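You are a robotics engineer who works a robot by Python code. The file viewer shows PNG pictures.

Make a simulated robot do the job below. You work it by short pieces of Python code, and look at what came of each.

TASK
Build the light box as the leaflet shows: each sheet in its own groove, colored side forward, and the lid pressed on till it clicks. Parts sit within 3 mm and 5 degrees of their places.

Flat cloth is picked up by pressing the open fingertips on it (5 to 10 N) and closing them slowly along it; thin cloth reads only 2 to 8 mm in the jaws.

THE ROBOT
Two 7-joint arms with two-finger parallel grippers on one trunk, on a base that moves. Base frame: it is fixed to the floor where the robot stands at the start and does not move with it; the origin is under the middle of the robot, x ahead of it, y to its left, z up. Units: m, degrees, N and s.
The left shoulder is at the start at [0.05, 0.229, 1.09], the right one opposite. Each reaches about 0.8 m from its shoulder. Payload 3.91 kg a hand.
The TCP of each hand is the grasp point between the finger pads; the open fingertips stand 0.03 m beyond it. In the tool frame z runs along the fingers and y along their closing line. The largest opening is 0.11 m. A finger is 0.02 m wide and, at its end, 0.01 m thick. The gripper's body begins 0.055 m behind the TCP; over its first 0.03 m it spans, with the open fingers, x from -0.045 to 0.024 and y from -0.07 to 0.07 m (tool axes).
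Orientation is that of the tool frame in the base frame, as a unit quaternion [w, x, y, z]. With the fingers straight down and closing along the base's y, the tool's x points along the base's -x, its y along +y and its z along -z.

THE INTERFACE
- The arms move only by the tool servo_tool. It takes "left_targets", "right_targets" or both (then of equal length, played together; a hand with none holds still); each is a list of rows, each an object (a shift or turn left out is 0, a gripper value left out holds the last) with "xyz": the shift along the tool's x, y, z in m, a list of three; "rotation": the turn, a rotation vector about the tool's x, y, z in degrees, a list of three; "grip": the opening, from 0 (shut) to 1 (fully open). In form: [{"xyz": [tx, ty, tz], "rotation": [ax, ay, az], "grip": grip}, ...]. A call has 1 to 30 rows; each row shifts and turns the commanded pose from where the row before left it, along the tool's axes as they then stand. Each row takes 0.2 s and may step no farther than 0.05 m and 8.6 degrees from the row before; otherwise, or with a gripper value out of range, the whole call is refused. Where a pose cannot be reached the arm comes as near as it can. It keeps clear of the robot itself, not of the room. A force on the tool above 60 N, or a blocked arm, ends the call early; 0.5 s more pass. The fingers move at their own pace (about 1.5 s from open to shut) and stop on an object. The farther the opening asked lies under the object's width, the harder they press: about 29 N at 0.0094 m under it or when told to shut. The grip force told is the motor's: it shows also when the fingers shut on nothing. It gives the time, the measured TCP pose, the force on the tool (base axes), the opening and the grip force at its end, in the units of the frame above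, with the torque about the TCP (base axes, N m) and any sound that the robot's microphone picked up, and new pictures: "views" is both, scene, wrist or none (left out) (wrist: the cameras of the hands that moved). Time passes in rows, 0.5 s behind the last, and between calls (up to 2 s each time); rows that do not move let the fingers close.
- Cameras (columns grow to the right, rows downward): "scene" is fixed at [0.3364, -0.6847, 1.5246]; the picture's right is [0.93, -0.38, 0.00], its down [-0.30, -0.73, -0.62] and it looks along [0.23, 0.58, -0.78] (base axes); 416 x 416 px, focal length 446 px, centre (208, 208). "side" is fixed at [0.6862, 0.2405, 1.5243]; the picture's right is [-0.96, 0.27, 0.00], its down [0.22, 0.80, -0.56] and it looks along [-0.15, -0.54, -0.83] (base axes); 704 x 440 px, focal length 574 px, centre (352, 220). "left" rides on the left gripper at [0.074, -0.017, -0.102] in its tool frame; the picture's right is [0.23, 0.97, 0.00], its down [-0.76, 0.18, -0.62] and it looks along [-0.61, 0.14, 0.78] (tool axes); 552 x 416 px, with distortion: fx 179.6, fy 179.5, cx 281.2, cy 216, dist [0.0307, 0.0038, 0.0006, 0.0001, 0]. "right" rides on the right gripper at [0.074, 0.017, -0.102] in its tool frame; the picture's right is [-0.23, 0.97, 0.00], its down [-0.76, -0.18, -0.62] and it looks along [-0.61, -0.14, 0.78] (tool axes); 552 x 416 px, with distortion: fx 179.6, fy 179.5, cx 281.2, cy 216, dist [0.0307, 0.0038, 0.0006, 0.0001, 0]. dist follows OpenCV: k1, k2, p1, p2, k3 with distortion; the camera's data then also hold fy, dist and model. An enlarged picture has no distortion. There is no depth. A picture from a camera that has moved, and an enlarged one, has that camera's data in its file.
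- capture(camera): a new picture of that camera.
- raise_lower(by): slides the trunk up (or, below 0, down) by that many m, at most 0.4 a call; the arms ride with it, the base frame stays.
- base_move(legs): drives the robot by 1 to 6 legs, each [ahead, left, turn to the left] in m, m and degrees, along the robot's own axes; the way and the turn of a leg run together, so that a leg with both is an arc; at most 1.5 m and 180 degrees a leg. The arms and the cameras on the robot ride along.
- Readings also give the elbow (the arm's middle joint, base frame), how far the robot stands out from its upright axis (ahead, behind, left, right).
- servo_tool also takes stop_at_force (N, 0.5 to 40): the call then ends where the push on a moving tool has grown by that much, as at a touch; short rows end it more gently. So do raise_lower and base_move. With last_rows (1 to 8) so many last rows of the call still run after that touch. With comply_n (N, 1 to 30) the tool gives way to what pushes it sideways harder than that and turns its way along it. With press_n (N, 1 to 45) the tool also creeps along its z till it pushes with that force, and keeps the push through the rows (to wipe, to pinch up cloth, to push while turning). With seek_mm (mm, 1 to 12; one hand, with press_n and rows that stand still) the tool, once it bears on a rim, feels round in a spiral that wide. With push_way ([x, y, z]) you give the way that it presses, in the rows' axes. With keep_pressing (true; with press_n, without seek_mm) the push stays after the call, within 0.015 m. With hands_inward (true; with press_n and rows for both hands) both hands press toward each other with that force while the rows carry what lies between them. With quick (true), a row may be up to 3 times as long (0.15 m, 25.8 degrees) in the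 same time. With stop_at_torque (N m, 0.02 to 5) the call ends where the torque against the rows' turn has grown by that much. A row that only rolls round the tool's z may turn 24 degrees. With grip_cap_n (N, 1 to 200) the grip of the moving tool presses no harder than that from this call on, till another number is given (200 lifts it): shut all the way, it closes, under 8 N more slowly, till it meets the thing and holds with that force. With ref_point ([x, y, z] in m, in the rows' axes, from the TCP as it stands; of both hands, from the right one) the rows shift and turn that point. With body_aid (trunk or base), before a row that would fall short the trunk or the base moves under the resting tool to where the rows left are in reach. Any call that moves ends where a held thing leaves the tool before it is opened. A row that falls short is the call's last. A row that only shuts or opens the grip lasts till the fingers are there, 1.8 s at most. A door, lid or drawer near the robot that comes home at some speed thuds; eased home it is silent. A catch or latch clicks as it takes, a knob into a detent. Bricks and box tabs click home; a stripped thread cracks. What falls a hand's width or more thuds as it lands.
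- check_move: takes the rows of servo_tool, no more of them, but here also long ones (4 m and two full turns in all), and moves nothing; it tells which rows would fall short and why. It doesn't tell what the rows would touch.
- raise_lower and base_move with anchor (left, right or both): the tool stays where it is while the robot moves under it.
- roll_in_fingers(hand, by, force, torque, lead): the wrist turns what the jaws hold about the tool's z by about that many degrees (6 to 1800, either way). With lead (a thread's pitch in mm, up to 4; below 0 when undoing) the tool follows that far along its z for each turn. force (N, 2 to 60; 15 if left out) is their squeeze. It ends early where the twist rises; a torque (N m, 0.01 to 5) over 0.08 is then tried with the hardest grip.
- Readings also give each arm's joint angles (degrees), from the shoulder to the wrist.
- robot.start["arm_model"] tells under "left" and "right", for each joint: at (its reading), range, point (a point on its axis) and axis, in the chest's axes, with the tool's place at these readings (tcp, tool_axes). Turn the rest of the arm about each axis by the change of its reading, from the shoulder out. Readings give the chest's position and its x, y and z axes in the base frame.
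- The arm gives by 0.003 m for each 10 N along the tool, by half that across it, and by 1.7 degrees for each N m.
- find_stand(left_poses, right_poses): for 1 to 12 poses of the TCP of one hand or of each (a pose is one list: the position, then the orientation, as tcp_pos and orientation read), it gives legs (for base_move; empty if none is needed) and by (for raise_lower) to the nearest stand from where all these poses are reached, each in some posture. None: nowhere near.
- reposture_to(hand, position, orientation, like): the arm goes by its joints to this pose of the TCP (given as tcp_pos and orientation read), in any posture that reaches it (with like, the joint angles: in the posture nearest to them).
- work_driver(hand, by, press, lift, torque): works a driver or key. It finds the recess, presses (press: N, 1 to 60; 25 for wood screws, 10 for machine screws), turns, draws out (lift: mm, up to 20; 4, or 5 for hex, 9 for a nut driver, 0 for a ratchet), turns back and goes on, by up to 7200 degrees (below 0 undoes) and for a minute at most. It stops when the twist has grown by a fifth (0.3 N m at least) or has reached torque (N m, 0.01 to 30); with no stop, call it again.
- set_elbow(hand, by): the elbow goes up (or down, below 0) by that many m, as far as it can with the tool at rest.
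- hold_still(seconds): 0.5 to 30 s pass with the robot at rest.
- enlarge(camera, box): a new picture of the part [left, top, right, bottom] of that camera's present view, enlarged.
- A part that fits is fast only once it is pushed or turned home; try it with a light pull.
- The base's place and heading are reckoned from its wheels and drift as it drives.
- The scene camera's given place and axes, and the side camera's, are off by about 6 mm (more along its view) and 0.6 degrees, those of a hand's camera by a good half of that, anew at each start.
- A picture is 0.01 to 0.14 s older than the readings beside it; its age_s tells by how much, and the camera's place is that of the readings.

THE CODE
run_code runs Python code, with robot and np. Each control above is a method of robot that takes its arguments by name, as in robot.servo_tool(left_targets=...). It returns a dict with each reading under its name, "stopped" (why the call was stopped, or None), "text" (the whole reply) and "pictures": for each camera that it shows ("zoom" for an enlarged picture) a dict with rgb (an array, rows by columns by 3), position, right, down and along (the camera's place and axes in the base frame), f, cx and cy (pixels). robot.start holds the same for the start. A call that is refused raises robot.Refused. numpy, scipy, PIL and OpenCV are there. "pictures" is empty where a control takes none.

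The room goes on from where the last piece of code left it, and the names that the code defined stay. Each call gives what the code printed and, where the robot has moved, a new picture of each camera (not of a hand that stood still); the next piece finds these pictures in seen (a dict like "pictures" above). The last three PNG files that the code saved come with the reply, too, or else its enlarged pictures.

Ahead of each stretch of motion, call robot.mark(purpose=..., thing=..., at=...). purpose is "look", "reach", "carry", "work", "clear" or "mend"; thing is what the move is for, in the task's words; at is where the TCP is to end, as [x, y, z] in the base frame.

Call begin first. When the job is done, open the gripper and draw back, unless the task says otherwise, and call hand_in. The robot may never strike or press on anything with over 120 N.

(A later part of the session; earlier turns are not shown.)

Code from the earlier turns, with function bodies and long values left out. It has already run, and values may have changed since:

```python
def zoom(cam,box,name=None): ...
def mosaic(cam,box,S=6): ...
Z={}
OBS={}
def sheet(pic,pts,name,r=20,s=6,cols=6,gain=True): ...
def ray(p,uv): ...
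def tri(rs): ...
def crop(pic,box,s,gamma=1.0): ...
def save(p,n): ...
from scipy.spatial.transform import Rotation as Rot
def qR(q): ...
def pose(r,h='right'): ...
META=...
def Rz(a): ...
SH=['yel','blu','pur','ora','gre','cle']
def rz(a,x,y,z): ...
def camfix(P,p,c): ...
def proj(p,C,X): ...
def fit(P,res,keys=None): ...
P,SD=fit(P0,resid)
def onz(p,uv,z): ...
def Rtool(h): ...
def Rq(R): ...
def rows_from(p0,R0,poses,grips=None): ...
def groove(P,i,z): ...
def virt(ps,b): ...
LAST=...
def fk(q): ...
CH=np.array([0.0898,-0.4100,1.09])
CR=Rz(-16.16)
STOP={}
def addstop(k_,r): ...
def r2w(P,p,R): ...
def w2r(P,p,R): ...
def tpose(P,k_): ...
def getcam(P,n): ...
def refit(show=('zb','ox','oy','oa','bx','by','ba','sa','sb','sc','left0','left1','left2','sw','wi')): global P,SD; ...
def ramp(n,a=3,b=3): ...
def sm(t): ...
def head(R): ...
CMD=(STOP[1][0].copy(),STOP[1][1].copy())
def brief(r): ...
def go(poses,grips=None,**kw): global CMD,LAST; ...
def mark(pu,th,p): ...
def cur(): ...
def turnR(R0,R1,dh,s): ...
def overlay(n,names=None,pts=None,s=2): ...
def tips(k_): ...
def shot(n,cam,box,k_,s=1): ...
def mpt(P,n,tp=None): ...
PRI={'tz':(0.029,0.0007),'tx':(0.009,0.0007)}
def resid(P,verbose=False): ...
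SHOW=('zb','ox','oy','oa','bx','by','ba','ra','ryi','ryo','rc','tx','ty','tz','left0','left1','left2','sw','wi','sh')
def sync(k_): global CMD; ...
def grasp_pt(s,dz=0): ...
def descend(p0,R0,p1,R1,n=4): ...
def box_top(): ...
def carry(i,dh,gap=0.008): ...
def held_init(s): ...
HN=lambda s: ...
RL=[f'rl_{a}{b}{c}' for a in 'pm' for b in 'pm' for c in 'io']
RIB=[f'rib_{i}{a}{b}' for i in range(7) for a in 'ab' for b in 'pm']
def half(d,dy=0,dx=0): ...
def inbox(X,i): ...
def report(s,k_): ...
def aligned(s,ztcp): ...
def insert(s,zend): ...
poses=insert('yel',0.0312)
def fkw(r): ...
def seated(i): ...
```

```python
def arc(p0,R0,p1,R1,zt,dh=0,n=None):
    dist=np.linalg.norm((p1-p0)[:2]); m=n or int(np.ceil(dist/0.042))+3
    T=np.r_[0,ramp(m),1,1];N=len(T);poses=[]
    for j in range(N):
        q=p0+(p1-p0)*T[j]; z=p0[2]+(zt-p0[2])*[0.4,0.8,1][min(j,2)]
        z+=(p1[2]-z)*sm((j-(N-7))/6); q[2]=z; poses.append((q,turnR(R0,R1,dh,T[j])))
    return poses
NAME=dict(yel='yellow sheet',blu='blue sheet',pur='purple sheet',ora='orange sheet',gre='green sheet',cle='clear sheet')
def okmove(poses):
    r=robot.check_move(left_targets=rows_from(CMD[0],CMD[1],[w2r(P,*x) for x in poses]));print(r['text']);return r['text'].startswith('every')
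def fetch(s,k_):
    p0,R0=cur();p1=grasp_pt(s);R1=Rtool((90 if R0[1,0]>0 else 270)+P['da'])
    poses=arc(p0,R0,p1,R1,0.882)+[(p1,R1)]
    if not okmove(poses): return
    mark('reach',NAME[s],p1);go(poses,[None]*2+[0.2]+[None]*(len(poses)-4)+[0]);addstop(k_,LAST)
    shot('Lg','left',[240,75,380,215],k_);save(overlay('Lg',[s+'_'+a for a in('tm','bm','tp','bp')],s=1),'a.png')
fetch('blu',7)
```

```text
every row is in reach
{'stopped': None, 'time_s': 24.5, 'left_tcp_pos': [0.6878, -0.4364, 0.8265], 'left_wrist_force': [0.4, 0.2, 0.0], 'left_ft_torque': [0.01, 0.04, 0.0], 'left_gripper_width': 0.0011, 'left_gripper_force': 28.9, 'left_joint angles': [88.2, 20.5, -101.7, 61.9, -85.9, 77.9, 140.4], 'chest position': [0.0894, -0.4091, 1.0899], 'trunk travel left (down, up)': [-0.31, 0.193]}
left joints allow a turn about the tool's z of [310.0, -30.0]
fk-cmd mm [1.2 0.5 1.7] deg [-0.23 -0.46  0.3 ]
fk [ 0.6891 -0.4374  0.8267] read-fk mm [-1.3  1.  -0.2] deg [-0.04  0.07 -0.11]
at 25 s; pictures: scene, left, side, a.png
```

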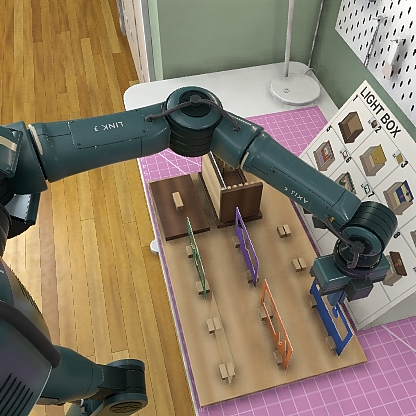

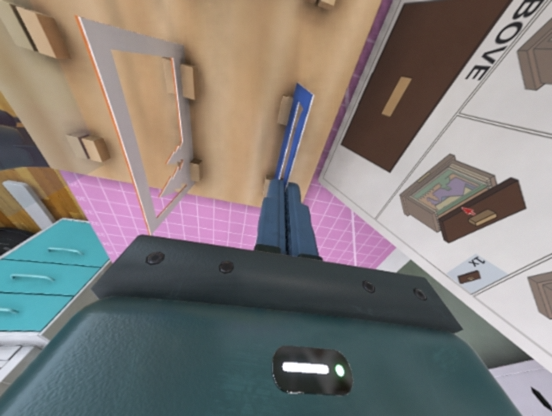

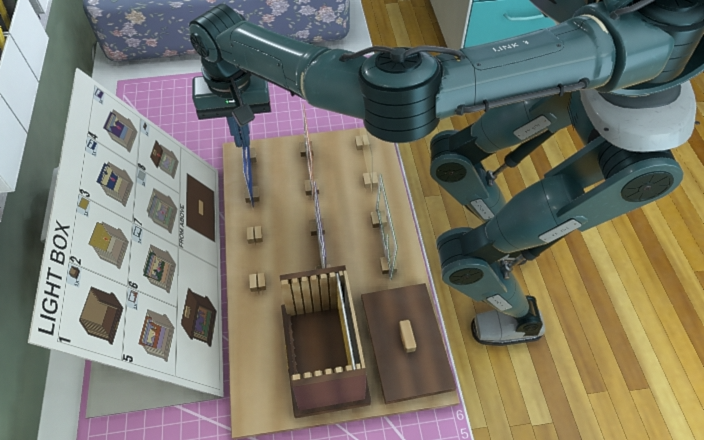

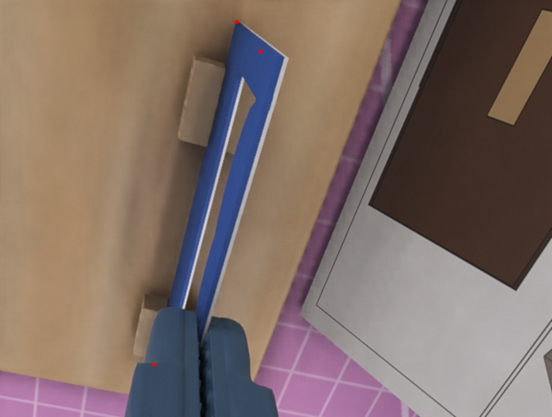

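```python
def around(cam,X,k_,w,h):
    n='_t';Z[n]=robot.start['pictures'][cam];META[n]=(cam,k_,1);u,v=proj(Z[n],getcam(P,n)[0],X)
    return [int(u-w/2),int(v-h/2),int(u-w/2)+w,int(v-h/2)+h]
def bring(s,kg,k_):
    i=SH.index(s);sync(kg);p0,R0=cur();dh=-180 if R0[1,0]>0 else 180
    held_init(s);h2=p0[2]-P['zb']-P['sh'];P[f'h{s}2']=h2;PRI[f'h{s}2']=(h2,0.002)
    poses=carry(i,dh,gap=0.008+h2-0.02)
    if not okmove(poses): return
    mark('carry',NAME[s],poses[-1][0]);go(poses);addstop(k_,LAST);look(s,k_)
def look(s,k_):
    tp=tpose(P,k_);pp,mm=('p','m') if tp[1][1,0]>0 else ('m','p')
    mid=lambda a:(mpt(P,f'h{s}_t{a}',tp)+mpt(P,f'h{s}_b{a}',tp))/2
    shot(f'L{k_}','left',[255,55,347,124],k_);shot(f'D{k_}','side',around('side',mid(pp),k_,117,73),k_);shot(f'S{k_}','scene',around('scene',mid(mm),k_,69,69),k_)
    save(overlay(f'L{k_}',HN(s)+RIB),'a.png')
    save(np.hstack([overlay(f'D{k_}',HN(s))[:832,:1000],overlay(f'S{k_}',HN(s))]),'b.png')
bring('blu',7,8)
```

```text
every row is in reach
{'stopped': None, 'time_s': 30.6, 'left_tcp_pos': [0.6252, -0.0746, 0.9535], 'left_wrist_force': [-0.6, 0.1, -0.1], 'left_ft_torque': [-0.01, -0.05, 0.02], 'left_gripper_width': 0.001, 'left_gripper_force': 29.0, 'left_joint angles': [100.5, 78.4, -92.9, 93.4, -87.2, 97.6, -64.8], 'chest position': [0.0894, -0.4091, 1.0899], 'trunk travel left (down, up)': [-0.31, 0.193]}
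left joints allow a turn about the tool's z of [100.0, -230.0]
fk-cmd mm [ 1.5 -0.4 -0.7] deg [-0.03  0.42 -0.29]
fk [ 0.6257 -0.0761  0.9519] read-fk mm [-0.5  1.5  1.6] deg [ 0.05 -0.1  -0.06]
at 31 s; pictures: scene, left, side, a.png, b.png
```

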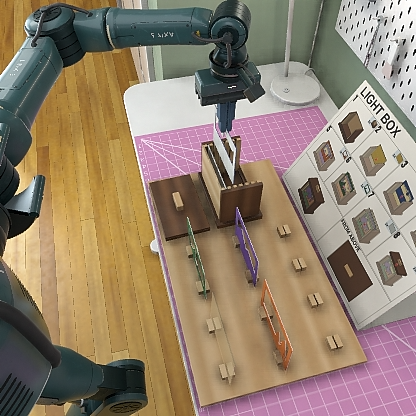

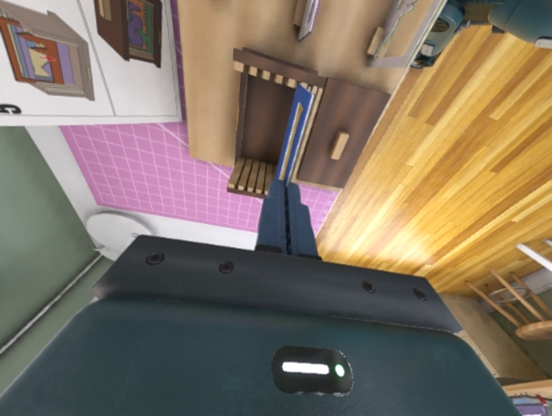

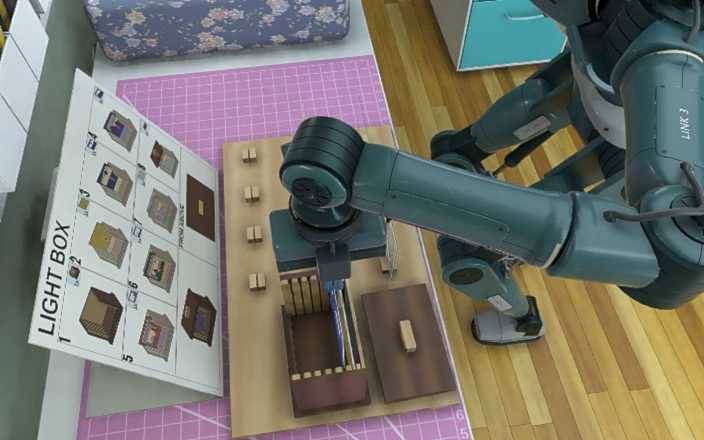

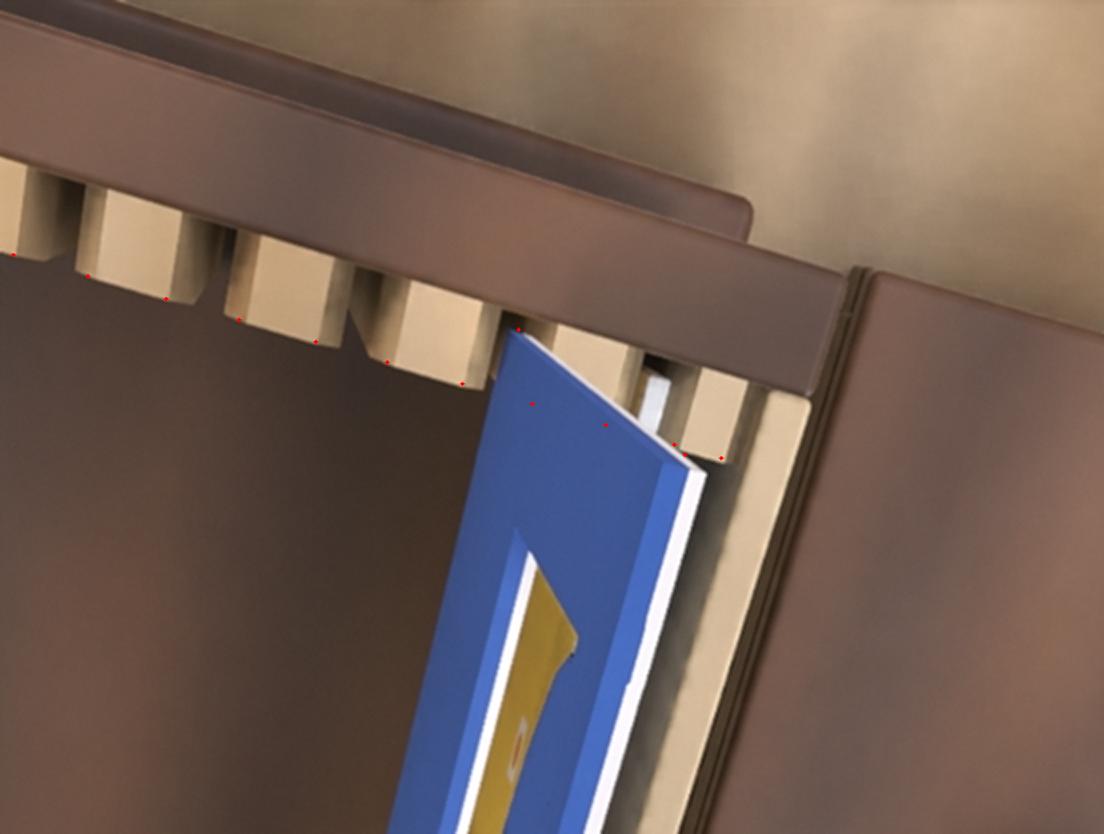

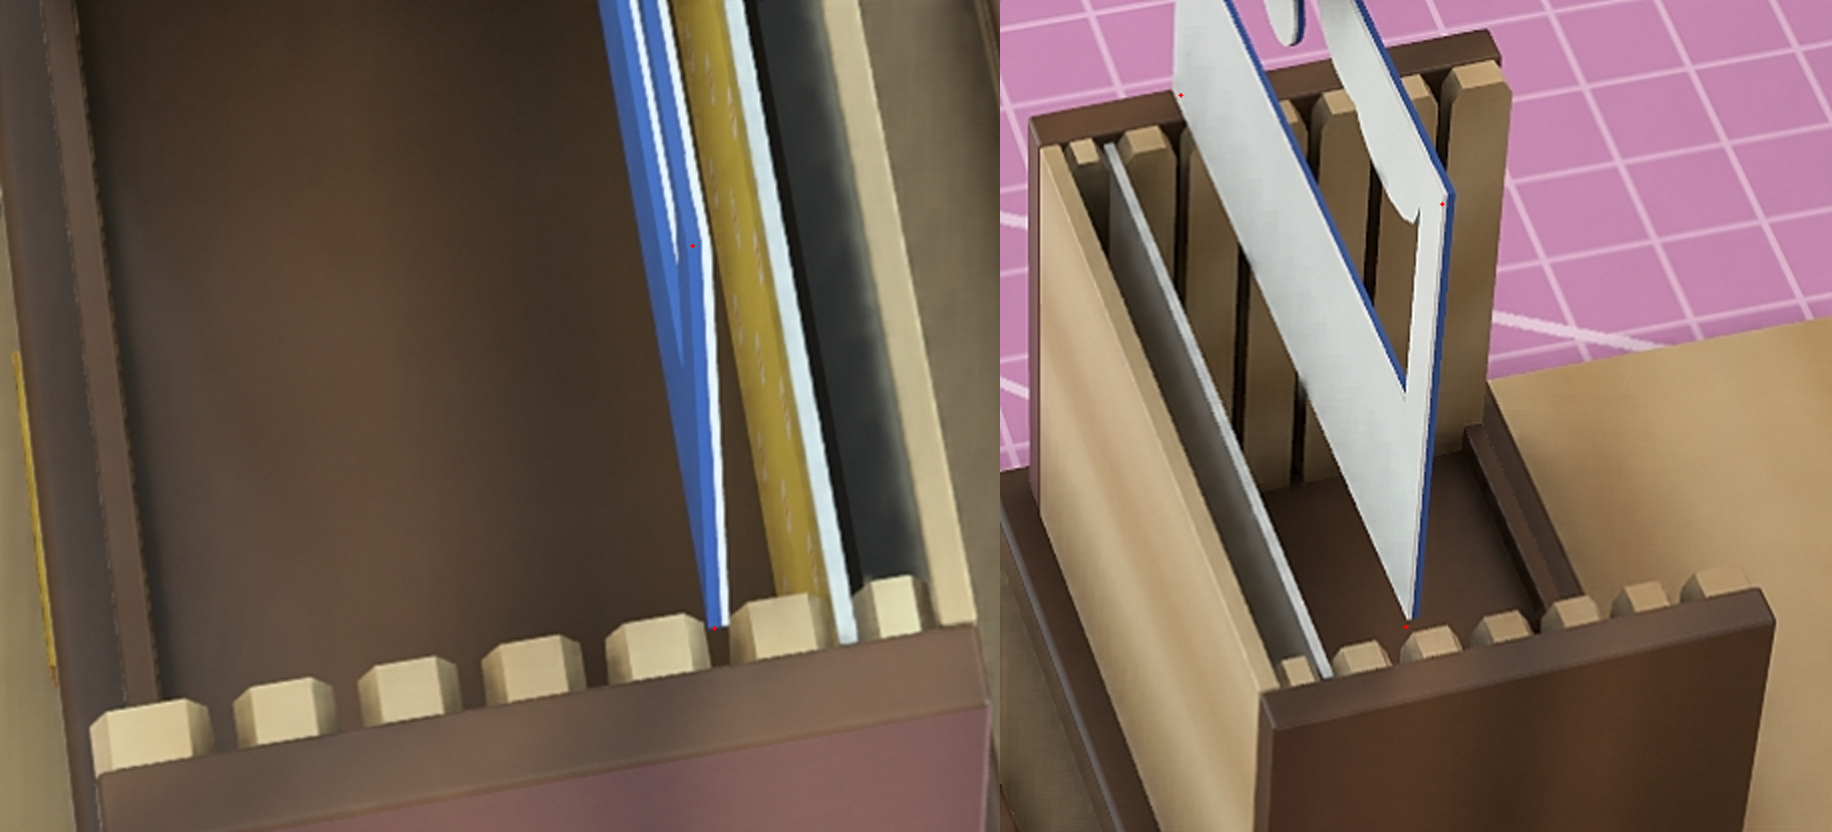

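```python
OBS['L8']=half(dict(hblu_bp=(519,331),hblu_tp=(685,468),rib_0am=(719,462),rib_2bm=(387,365),rib_2am=(461,386),rib_3bm=(238,322),rib_3am=(314,344),rib_4bm=(87,278),rib_4am=(165,301)))
OBS['D8']=half(dict(hblu_bm=(717,628),hblu_tm=(698,241)))
OBS['S8']=half(dict(hblu_bp=(1414,619),hblu_tp=(1449,195)),0,1000)
def quickfit(s,k_):
    global P
    for kk in STOP:
        for i in range(6): P.setdefault(f'e{kk}_{i}',0.)
    P,_=fit(P,resid,[f'e{k_}_{i}' for i in range(6)]+[f'h{s}{i}' for i in range(6)])
    for n in (f'L{k_}',f'D{k_}',f'S{k_}'):
        if n in OBS:
            C,tp=getcam(P,n);ob=OBS[n];e=proj(Z[n],C,np.array([mpt(P,a,tp) for a in ob]))-np.array(list(ob.values()));print(n,'max px',np.abs(e).max().round(2))
    print([round(float(P[f'h{s}{i}'])*1000,2) for i in range(6)]);report(s,k_)
refit(SHOW);quickfit('blu',8)
```

```text
MS rms 0.61 []; MD rms 0.52 []; BS rms 1.45 []; BD rms 1.15 []; L0a rms 1.89 [('lid_mp', [0.7, 5.6]), ('brd_mp', [0.4, 2.2]), ('box_bp', [2.5, -0.7]), ('bas_bp', [0.6, 4.6])]; L0b rms 0.6 []; R0a rms 0.98 [('brd_mm', [-1.6, 2.8])]; R0b rms 2.42 [('lid_mm', [3.2, 1.0]), ('lid_pp', [-3.8, 0.0]), ('bas_bp', [6.0, 3.0])]; S0r rms 1.71 []; S0l rms 0.82 []; D0r rms 1.96 []; D0l rms 1.57 []; L1a rms 0.97 [('pur_tm', [3.4, -0.6])]; L1b rms 0.99 []; S1 rms 0.43 []; L2a rms 0.52 []; L2b rms 0.33 []; D2 rms 0.43 []; S2 rms 0.49 []; L2c rms 0.48 []; L2d rms 0.57 []; D3 rms 0.16 []; L3 rms 0.22 []; L4 rms 0.82 [('box_bp', [-3.1, 1.1])]; L4b rms 0.36 []; D4 rms 0.93 []; D4b rms 0.85 []; S4 rms 0.45 []; S4b rms 0.78 []; S5 rms 0.28 []; L5 rms 0.5 []; L8 rms 0.44 []; D8 rms 1.2 [('hblu_bm', [0.1, -2.3])]; S8 rms 1.79 [('hblu_bp', [-2.6, 0.5]), ('hblu_tp', [-2.4, -0.1])]; 
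zb=0.7045±0.0008, ox=-0.0013±0.0003, oy=0.0075±0.0004, oa=-0.0936±0.0608, bx=0.6426±0.0003, by=-0.0702±0.0003, ba=-5.9063±0.0611, ra=0.0233±0.0002, ryi=0.0252±0.0001, ryo=0.0459±0.0001, rc=-0.0648±0.0007, tx=0.0097±0.0003, ty=0.0008±0.0001, tz=0.0289±0.0006, left0=-0.0022±0.0001, left1=-0.0027±0.0005, left2=0.0015±0.0006, sw=0.0689±0.0001, wi=0.0701±0.0001, sh=0.1003±0.0002
L8 max px 1.37
D8 max px 2.35
S8 max px 2.62
[-0.41, 0.1, 20.15, 1.48, 2.59, -4.06]
hblu_tp [  1.12 -68.59 109.8 ]
hblu_tm [  1.24  69.17 109.32]
hblu_bp [  0.54 -68.95   9.54]
hblu_bm [ 0.66 68.81  9.06]
tcp [  1.43  -0.11 129.7 ] e [0.01, -0.14, -0.08, 0.08, 0.46, 0.44]
at 31 s; pictures: none, as the robot has not moved
```

```python
r=robot.capture(camera='left');print(r['text'][:600])
look('blu',8)
shot('D8b','side',[275,225,392,298],8);shot('S8b','scene',[190,70,259,139],8)
save(np.hstack([overlay('D8b',RL[4:])[:832],overlay('S8b',RL[:4]+HN('blu'))])[:,:,:],'c.png')
```

```text
taken
at 31 s; pictures: a.png, b.png
```

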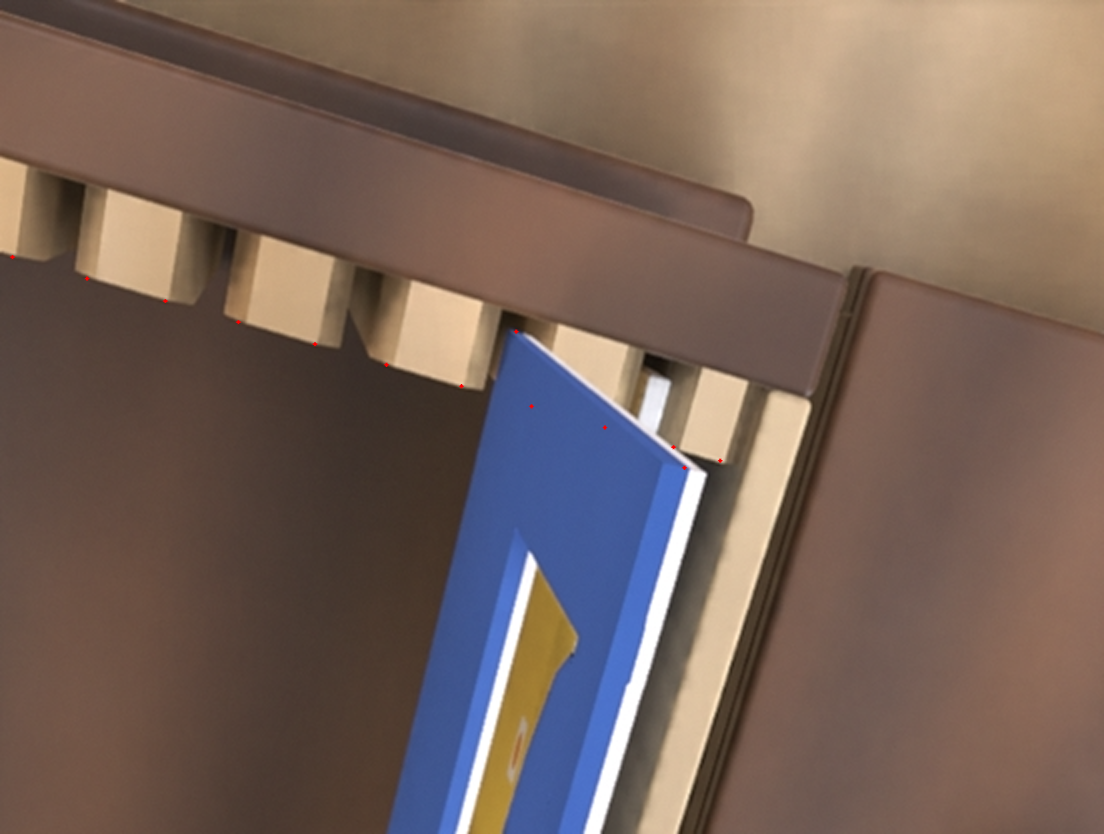

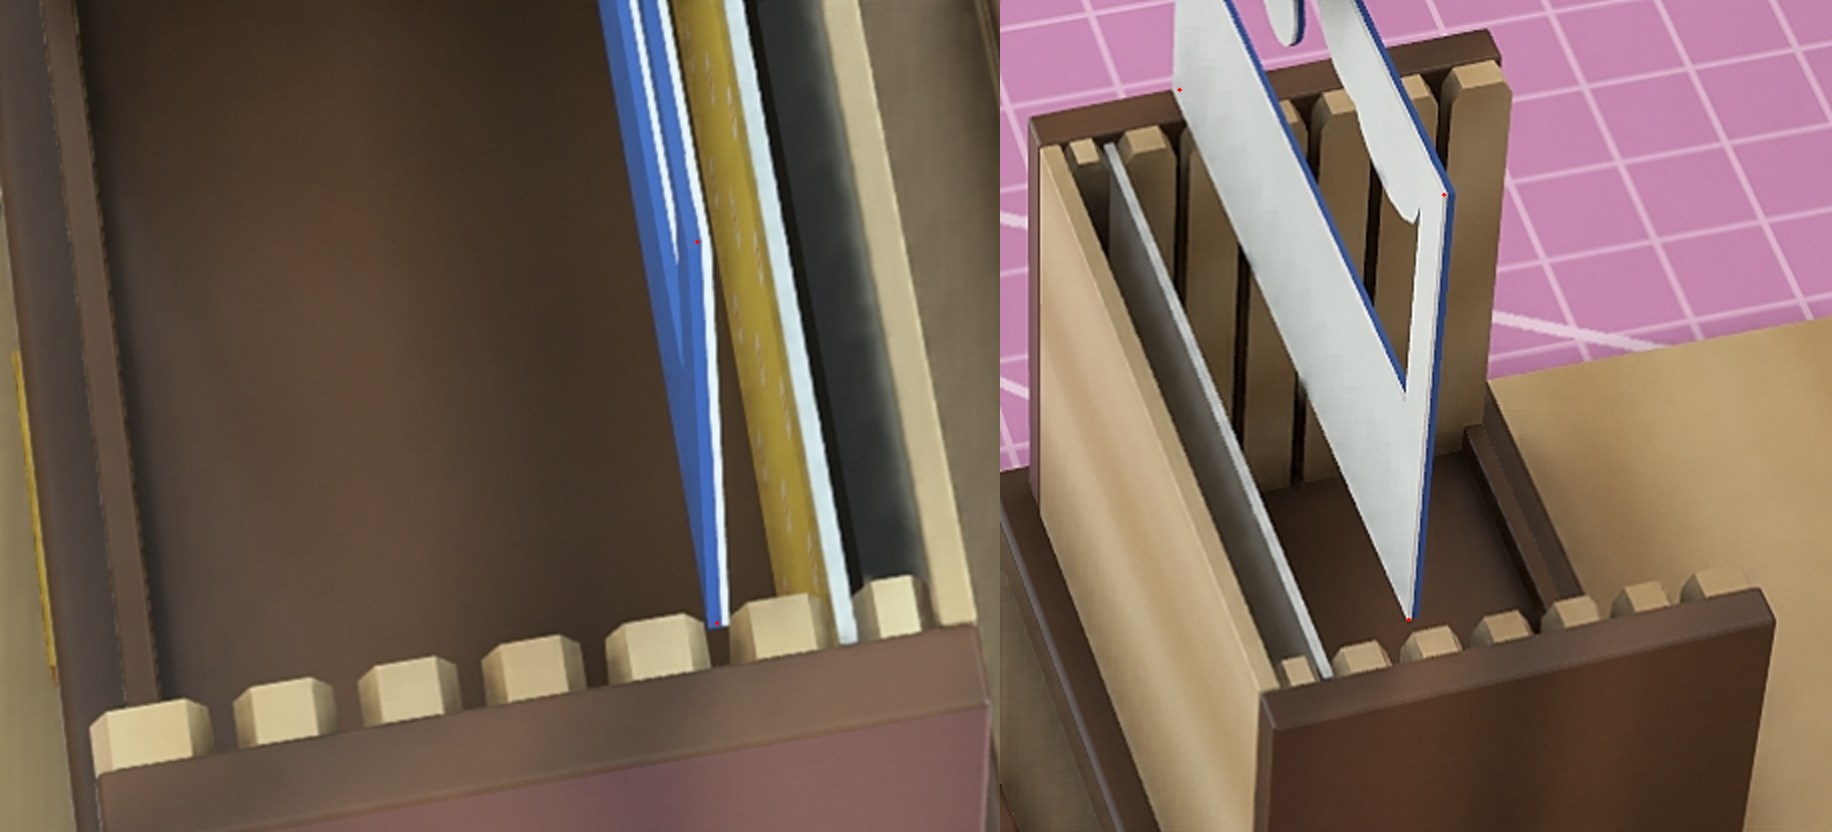

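```python
def put(s,k_,zend=0.030):
    i=SH.index(s);sync(k_);poses=insert(s,zend)
    mark('carry',NAME[s],poses[-1][0]);r=go(poses,stop_at_force=4)
    p,R=fkw(r)
    if r['stopped'] or abs(p[2]-CMD[0][2])>0.003 or np.linalg.norm(r['left_wrist_force'])>4:
        print('NOT RELEASED',r['text']);addstop(k_+1,r);look(s,k_+1);return
    mark('clear',NAME[s],cur()[0]);go([cur()],[0.16]);k2=k_+1;addstop(k2,LAST)
    shot('Dr','side',[280,310,397,383],k2);shot('Sr','scene',[195,130,264,199],k2);shot('Lr','left',[220,55,380,175],k2)
    save(np.hstack([overlay('Dr',[],seated(i),1)[:416,:540],overlay('Sr',[],seated(i),1),overlay('Lr',RIB,seated(i),1)[:416]]),'a.png')
put('blu',8)
```

```text
{'stopped': None, 'time_s': 35.2, 'left_tcp_pos': [0.6245, -0.0746, 0.8527], 'left_wrist_force': [-1.3, -0.2, 0.1], 'left_ft_torque': [0.03, 0.03, 0.0], 'left_gripper_width': 0.001, 'left_gripper_force': 28.6, 'left_joint angles': [92.8, 78.6, -101.9, 94.1, -90.2, 80.9, -64.3], 'chest position': [0.0893, -0.4092, 1.0899], 'trunk travel left (down, up)': [-0.31, 0.193]}
left joints allow a turn about the tool's z of [100.0, -230.0]
fk-cmd mm [ 0.8  0.1 -1.2] deg [-0.04 -0.06  0.11]
{'stopped': None, 'time_s': 36.0, 'left_tcp_pos': [0.6246, -0.0747, 0.8526], 'left_wrist_force': [0.3, 0.3, -0.4], 'left_ft_torque': [0.0, -0.01, -0.03], 'left_gripper_width': 0.0172, 'left_gripper_force': 0.0, 'left_joint angles': [92.7, 78.6, -101.8, 94.1, -90.2, 80.9, -64.3], 'chest position': [0.0894, -0.4091, 1.0899], 'trunk travel left (down, up)': [-0.31, 0.193]}
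left_mean force [-0.12, 0.09, 0.15]
right_mean force [0.06, 0.1, 0.63]
left joints allow a turn about the tool's z of [100.0, -230.0]
fk-cmd mm [ 0.8 -0.  -1.3] deg [-0.06 -0.06  0.11]
fk [ 0.6251 -0.0762  0.8511] read-fk mm [-0.5  1.5  1.5] deg [ 0.14 -0.11  0.02]
at 36 s; pictures: scene, left, side, a.png
```

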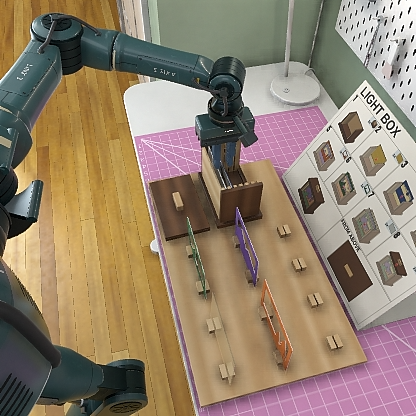

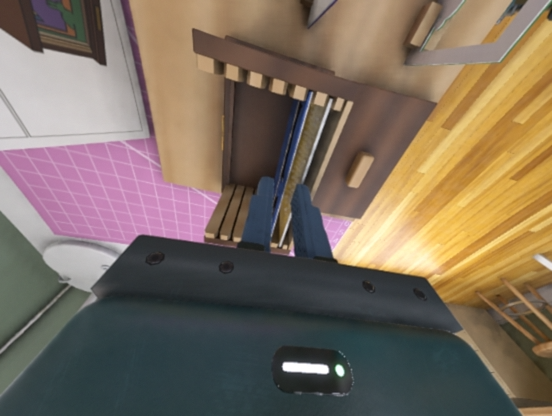

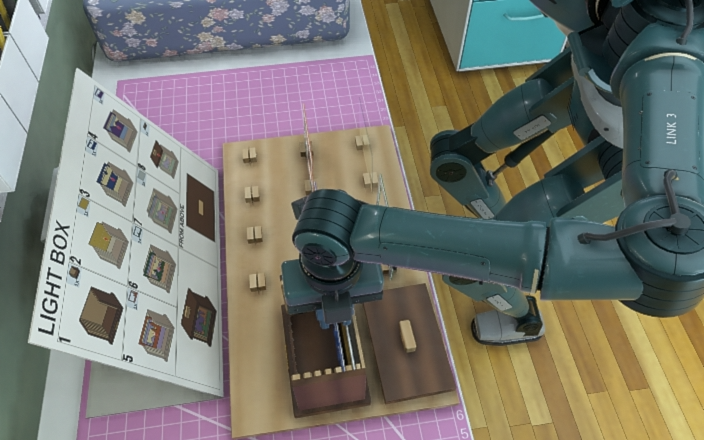

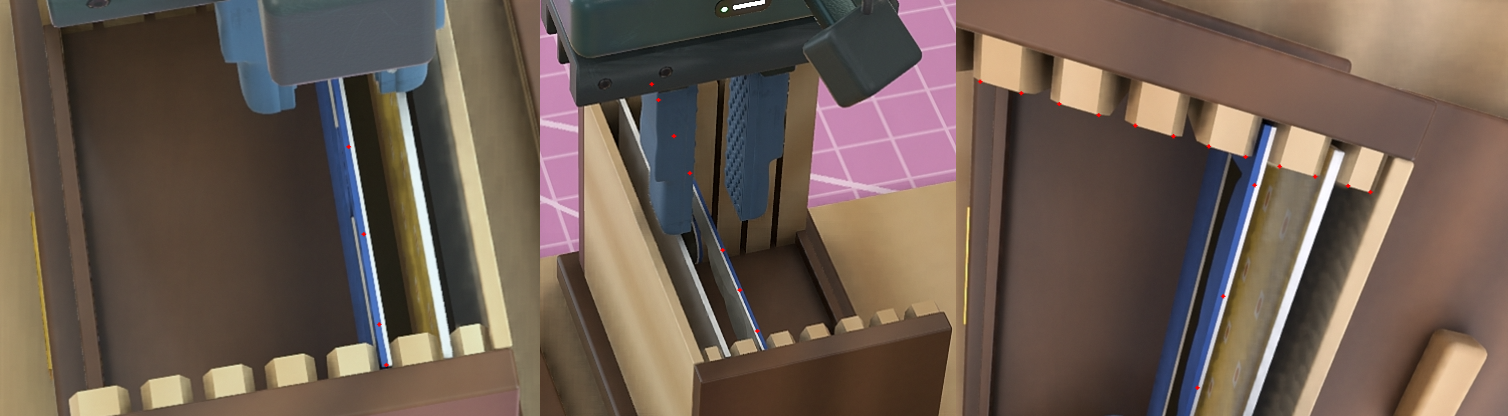

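```python
def gripped(): return LAST['stopped'] is None and 0.0005<LAST['left_gripper_width']<0.003 and np.linalg.norm(LAST['left_wrist_force'])<4
sync(9);fetch('pur',10);save(Z['Lg'],'g.png')
if gripped(): bring('pur',10,11)
```

```text
every row is in reach
{'stopped': None, 'time_s': 39.2, 'left_tcp_pos': [0.6065, -0.2498, 0.8262], 'left_wrist_force': [0.2, 0.7, -0.2], 'left_ft_torque': [-0.01, 0.0, 0.0], 'left_gripper_width': 0.0008, 'left_gripper_force': 29.1, 'left_joint angles': [88.3, 58.8, -101.4, 102.0, -93.6, 77.8, -37.4], 'chest position': [0.0894, -0.4091, 1.0904], 'trunk travel left (down, up)': [-0.31, 0.193]}
left joints allow a turn about the tool's z of [130.0, -210.0]
fk-cmd mm [0.6 0.1 0.2] deg [ 0.15  0.09 -0.  ]
fk [ 0.6067 -0.251   0.825 ] read-fk mm [-0.2  1.2  1.2] deg [-0.06 -0.01  0.02]
every row is in reach
{'stopped': None, 'time_s': 45.3, 'left_tcp_pos': [0.635, -0.0755, 0.9522], 'left_wrist_force': [-0.5, -0.2, 0.6], 'left_ft_torque': [0.01, 0.03, 0.0], 'left_gripper_width': 0.0008, 'left_gripper_force': 29.0, 'left_joint angles': [105.4, 76.9, -99.2, 91.2, -86.3, 95.5, 114.4], 'chest position': [0.0895, -0.4091, 1.0897], 'trunk travel left (down, up)': [-0.31, 0.193]}
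left joints allow a turn about the tool's z of [280.0, -50.0]
fk-cmd mm [-1.1  0.1 -0.2] deg [-0.22 -0.15 -0.16]
fk [ 0.6361 -0.0769  0.9509] read-fk mm [-1.1  1.4  1.3] deg [-0.04 -0.08 -0.02]
at 45 s; pictures: scene, left, side, g.png, a.png, b.png
```

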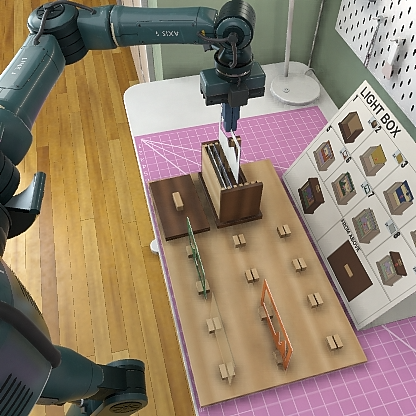

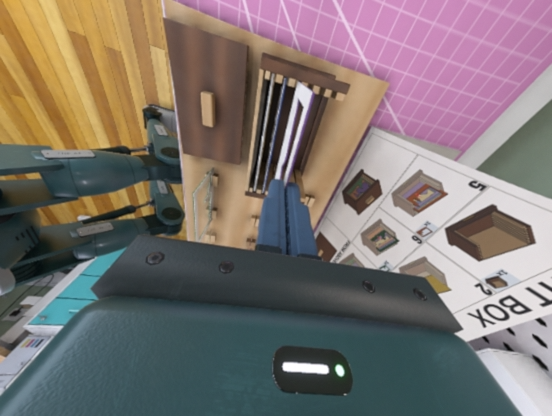

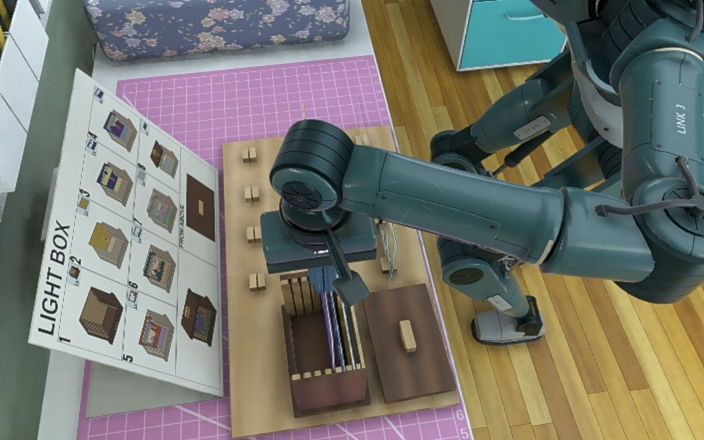

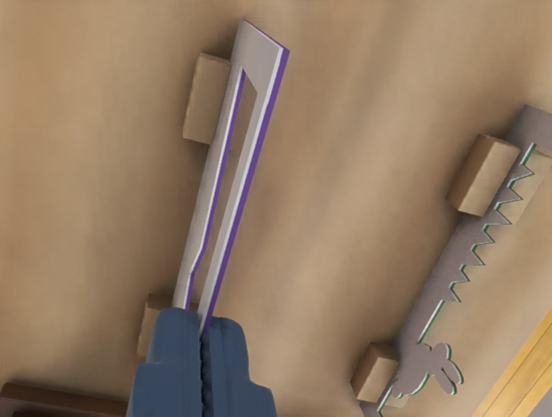

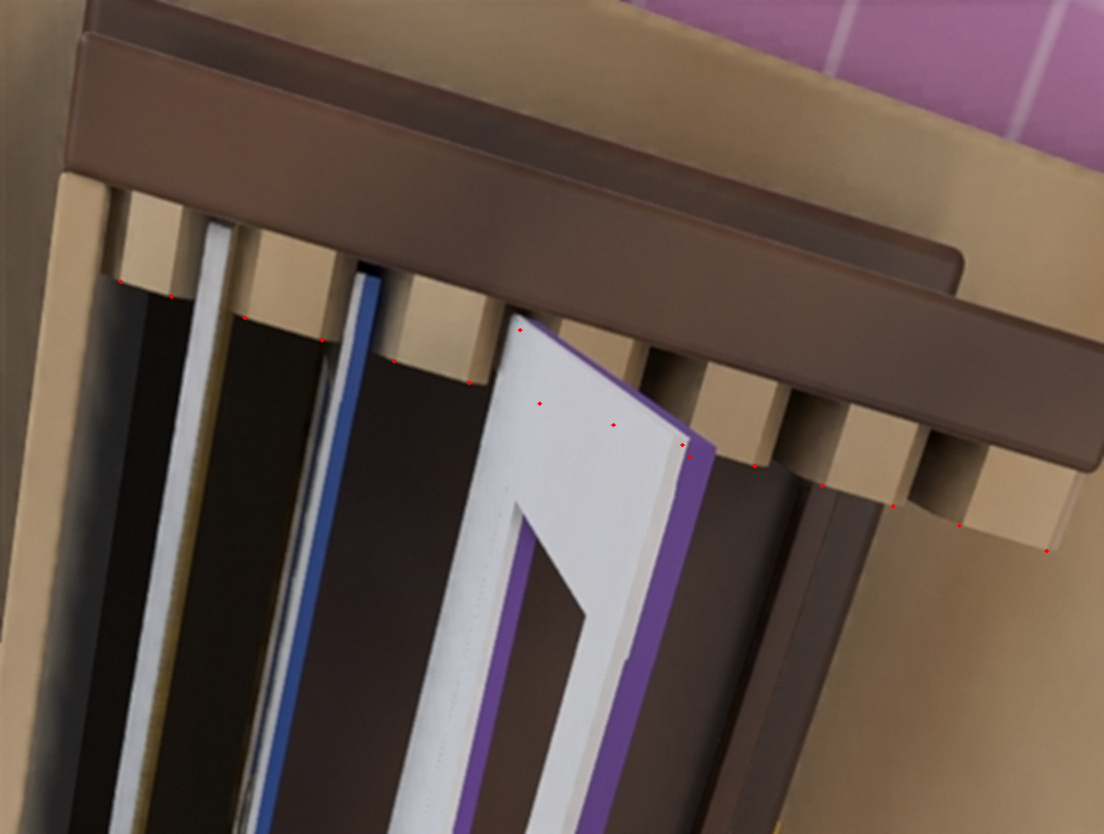

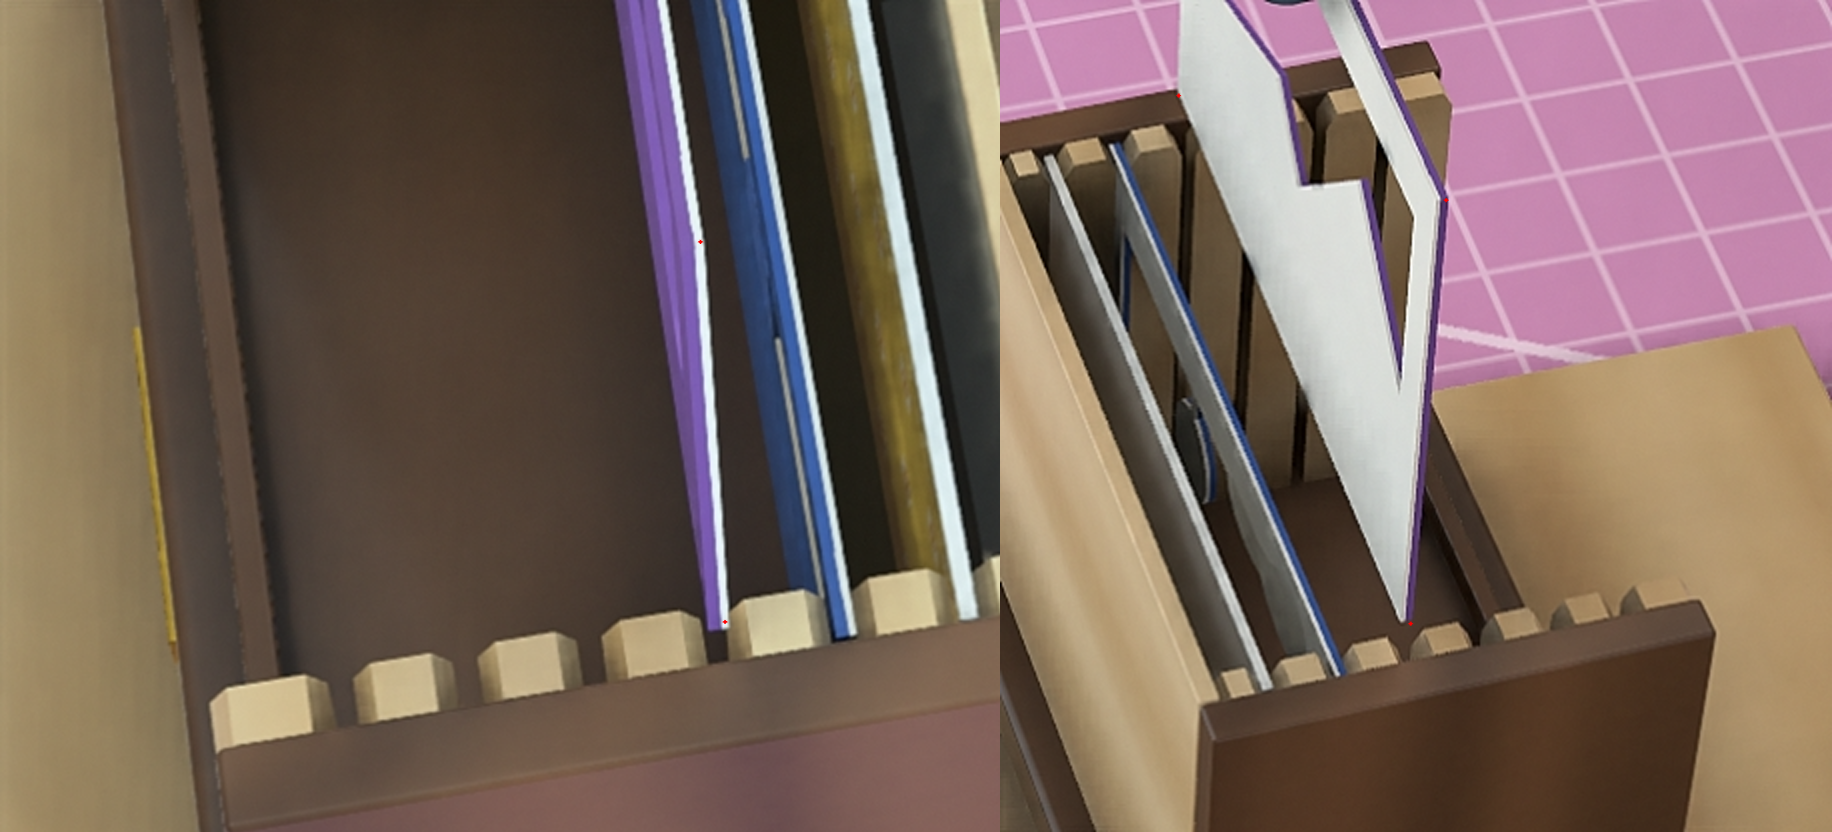

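```python
OBS['L11']=half(dict(hpur_bp=(522,315),hpur_tp=(694,440),rib_0ap=(121,283),rib_0bp=(171,298),rib_1ap=(246,319),rib_1bp=(322,341),rib_2ap=(395,362),rib_2bp=(470,383),rib_5ap=(824,486),rib_5bp=(894,506),rib_6ap=(962,525),rib_6bp=(1049,550)))
OBS['D11']=half(dict(hpur_bp=(718,630),hpur_tp=(694,246)))
OBS['S11']=half(dict(hpur_bm=(1407,621),hpur_tm=(1442,199)),0,1000)
def maxres(k_):
    m=0
    for n in (f'L{k_}',f'D{k_}',f'S{k_}'):
        C,tp=getcam(P,n);ob=OBS[n];m=max(m,np.abs(proj(Z[n],C,np.array([mpt(P,a,tp) for a in ob]))-np.array(list(ob.values()))).max())
    return m
quickfit('pur',11)
if maxres(11)<3: put('pur',11,0.0305)
```

```text
L11 max px 1.67
D11 max px 3.63
S11 max px 0.35
[0.66, -0.19, 20.34, -1.27, 3.12, 2.55]
hpur_tp [ -0.88  69.69 108.29]
hpur_tm [ -1.8  -68.07 108.3 ]
hpur_bp [-0.56 69.68  8.03]
hpur_bm [ -1.48 -68.08   8.04]
tcp [ -1.2    0.21 128.64] e [0.1, -0.08, -0.11, 0.61, 1.43, -1.15]
at 45 s; pictures: none, as the robot has not moved
```

```python
for n in ('L11','D11','S11'):
    C,tp=getcam(P,n);ob=OBS[n];e=proj(Z[n],C,np.array([mpt(P,a,tp) for a in ob]))-np.array(list(ob.values()));print(n,{a:x.round(1).tolist() for a,x in zip(ob,e)})
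save(np.hstack([overlay('D11',HN('pur')+RIB)[:832,:1100],overlay('S11',HN('pur')+RIB)]),'b.png')
```

```text
L11 {'hpur_bp': [1.7, 0.7], 'hpur_tp': [0.7, 0.5], 'rib_0ap': [-0.0, -0.3], 'rib_0bp': [0.4, -0.5], 'rib_1ap': [-0.4, -0.4], 'rib_1bp': [0.1, -0.2], 'rib_2ap': [-0.4, -0.3], 'rib_2bp': [-0.2, 0.1], 'rib_5ap': [-0.5, -0.3], 'rib_5bp': [-0.0, -0.0], 'rib_6ap': [-0.9, 0.1], 'rib_6bp': [-0.6, 0.3]}
D11 {'hpur_bp': [3.6, 0.2], 'hpur_tp': [2.9, 0.7]}
S11 {'hpur_bm': [-0.1, 0.0], 'hpur_tm': [0.3, 0.1]}
at 45 s; pictures: b.png
```

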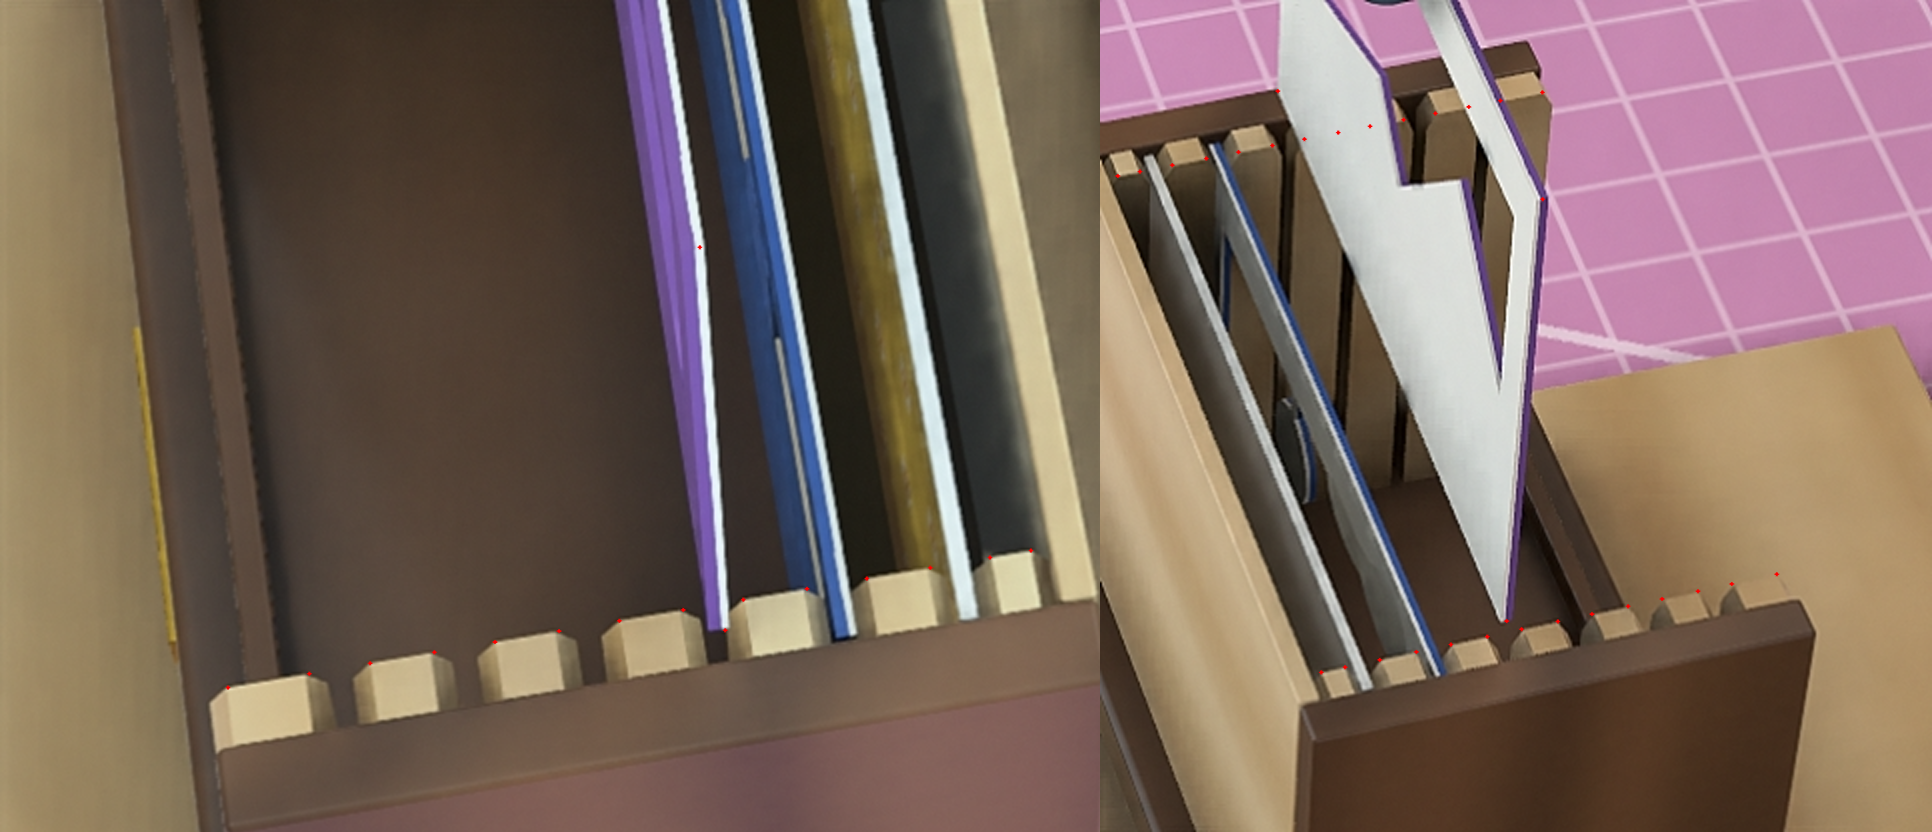

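```python
def weights(s,k_):
    PRI[f'h{s}5']=(0,0.002)
    for n,c in ((f'D{k_}','side'),(f'S{k_}','scene')): META[n]=(c,k_,2)
weights('pur',11);quickfit('pur',11);put('pur',11,0.0305)
```

```text
L11 max px 0.73
D11 max px 4.73
S11 max px 0.8
[0.67, -0.07, 20.41, 0.25, 3.14, 0.28]
hpur_tp [ -1.04  69.73 108.15]
hpur_tm [ -1.63 -68.03 108.21]
hpur_bp [-0.78 69.69  7.89]
hpur_bm [ -1.37 -68.07   7.94]
tcp [ -1.33   0.26 128.59] e [-0.03, -0.02, -0.16, 0.2, 0.6, -1.03]
{'stopped': None, 'time_s': 49.9, 'left_tcp_pos': [0.6376, -0.0764, 0.8546], 'left_wrist_force': [-0.7, 0.2, 0.1], 'left_ft_torque': [-0.01, 0.01, -0.02], 'left_gripper_width': 0.0008, 'left_gripper_force': 28.5, 'left_joint angles': [93.8, 76.4, -102.9, 90.7, -89.0, 80.8, 114.6], 'chest position': [0.0894, -0.4091, 1.0897], 'trunk travel left (down, up)': [-0.31, 0.193]}
left joints allow a turn about the tool's z of [280.0, -50.0]
fk-cmd mm [ 0.8  0.3 -0. ] deg [0.   0.11 0.13]
{'stopped': None, 'time_s': 50.7, 'left_tcp_pos': [0.6377, -0.0765, 0.8544], 'left_wrist_force': [-0.7, 0.1, -0.5], 'left_ft_torque': [0.0, -0.01, -0.03], 'left_gripper_width': 0.0178, 'left_gripper_force': 0.0, 'left_joint angles': [93.7, 76.3, -102.9, 90.7, -89.0, 80.8, 114.7], 'chest position': [0.0894, -0.4091, 1.0897], 'trunk travel left (down, up)': [-0.31, 0.193]}
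left_mean force [-0.52, -0.04, 0.21]
right_mean force [-0.07, 0.19, -0.03]
left joints allow a turn about the tool's z of [280.0, -50.0]
fk-cmd mm [ 0.6 -0.3 -0.7] deg [0.04 0.2  0.13]
fk [ 0.6377 -0.078   0.8523] read-fk mm [-0.   1.5  2.1] deg [-0.1  -0.12 -0.01]
at 51 s; pictures: scene, left, side, a.png
```

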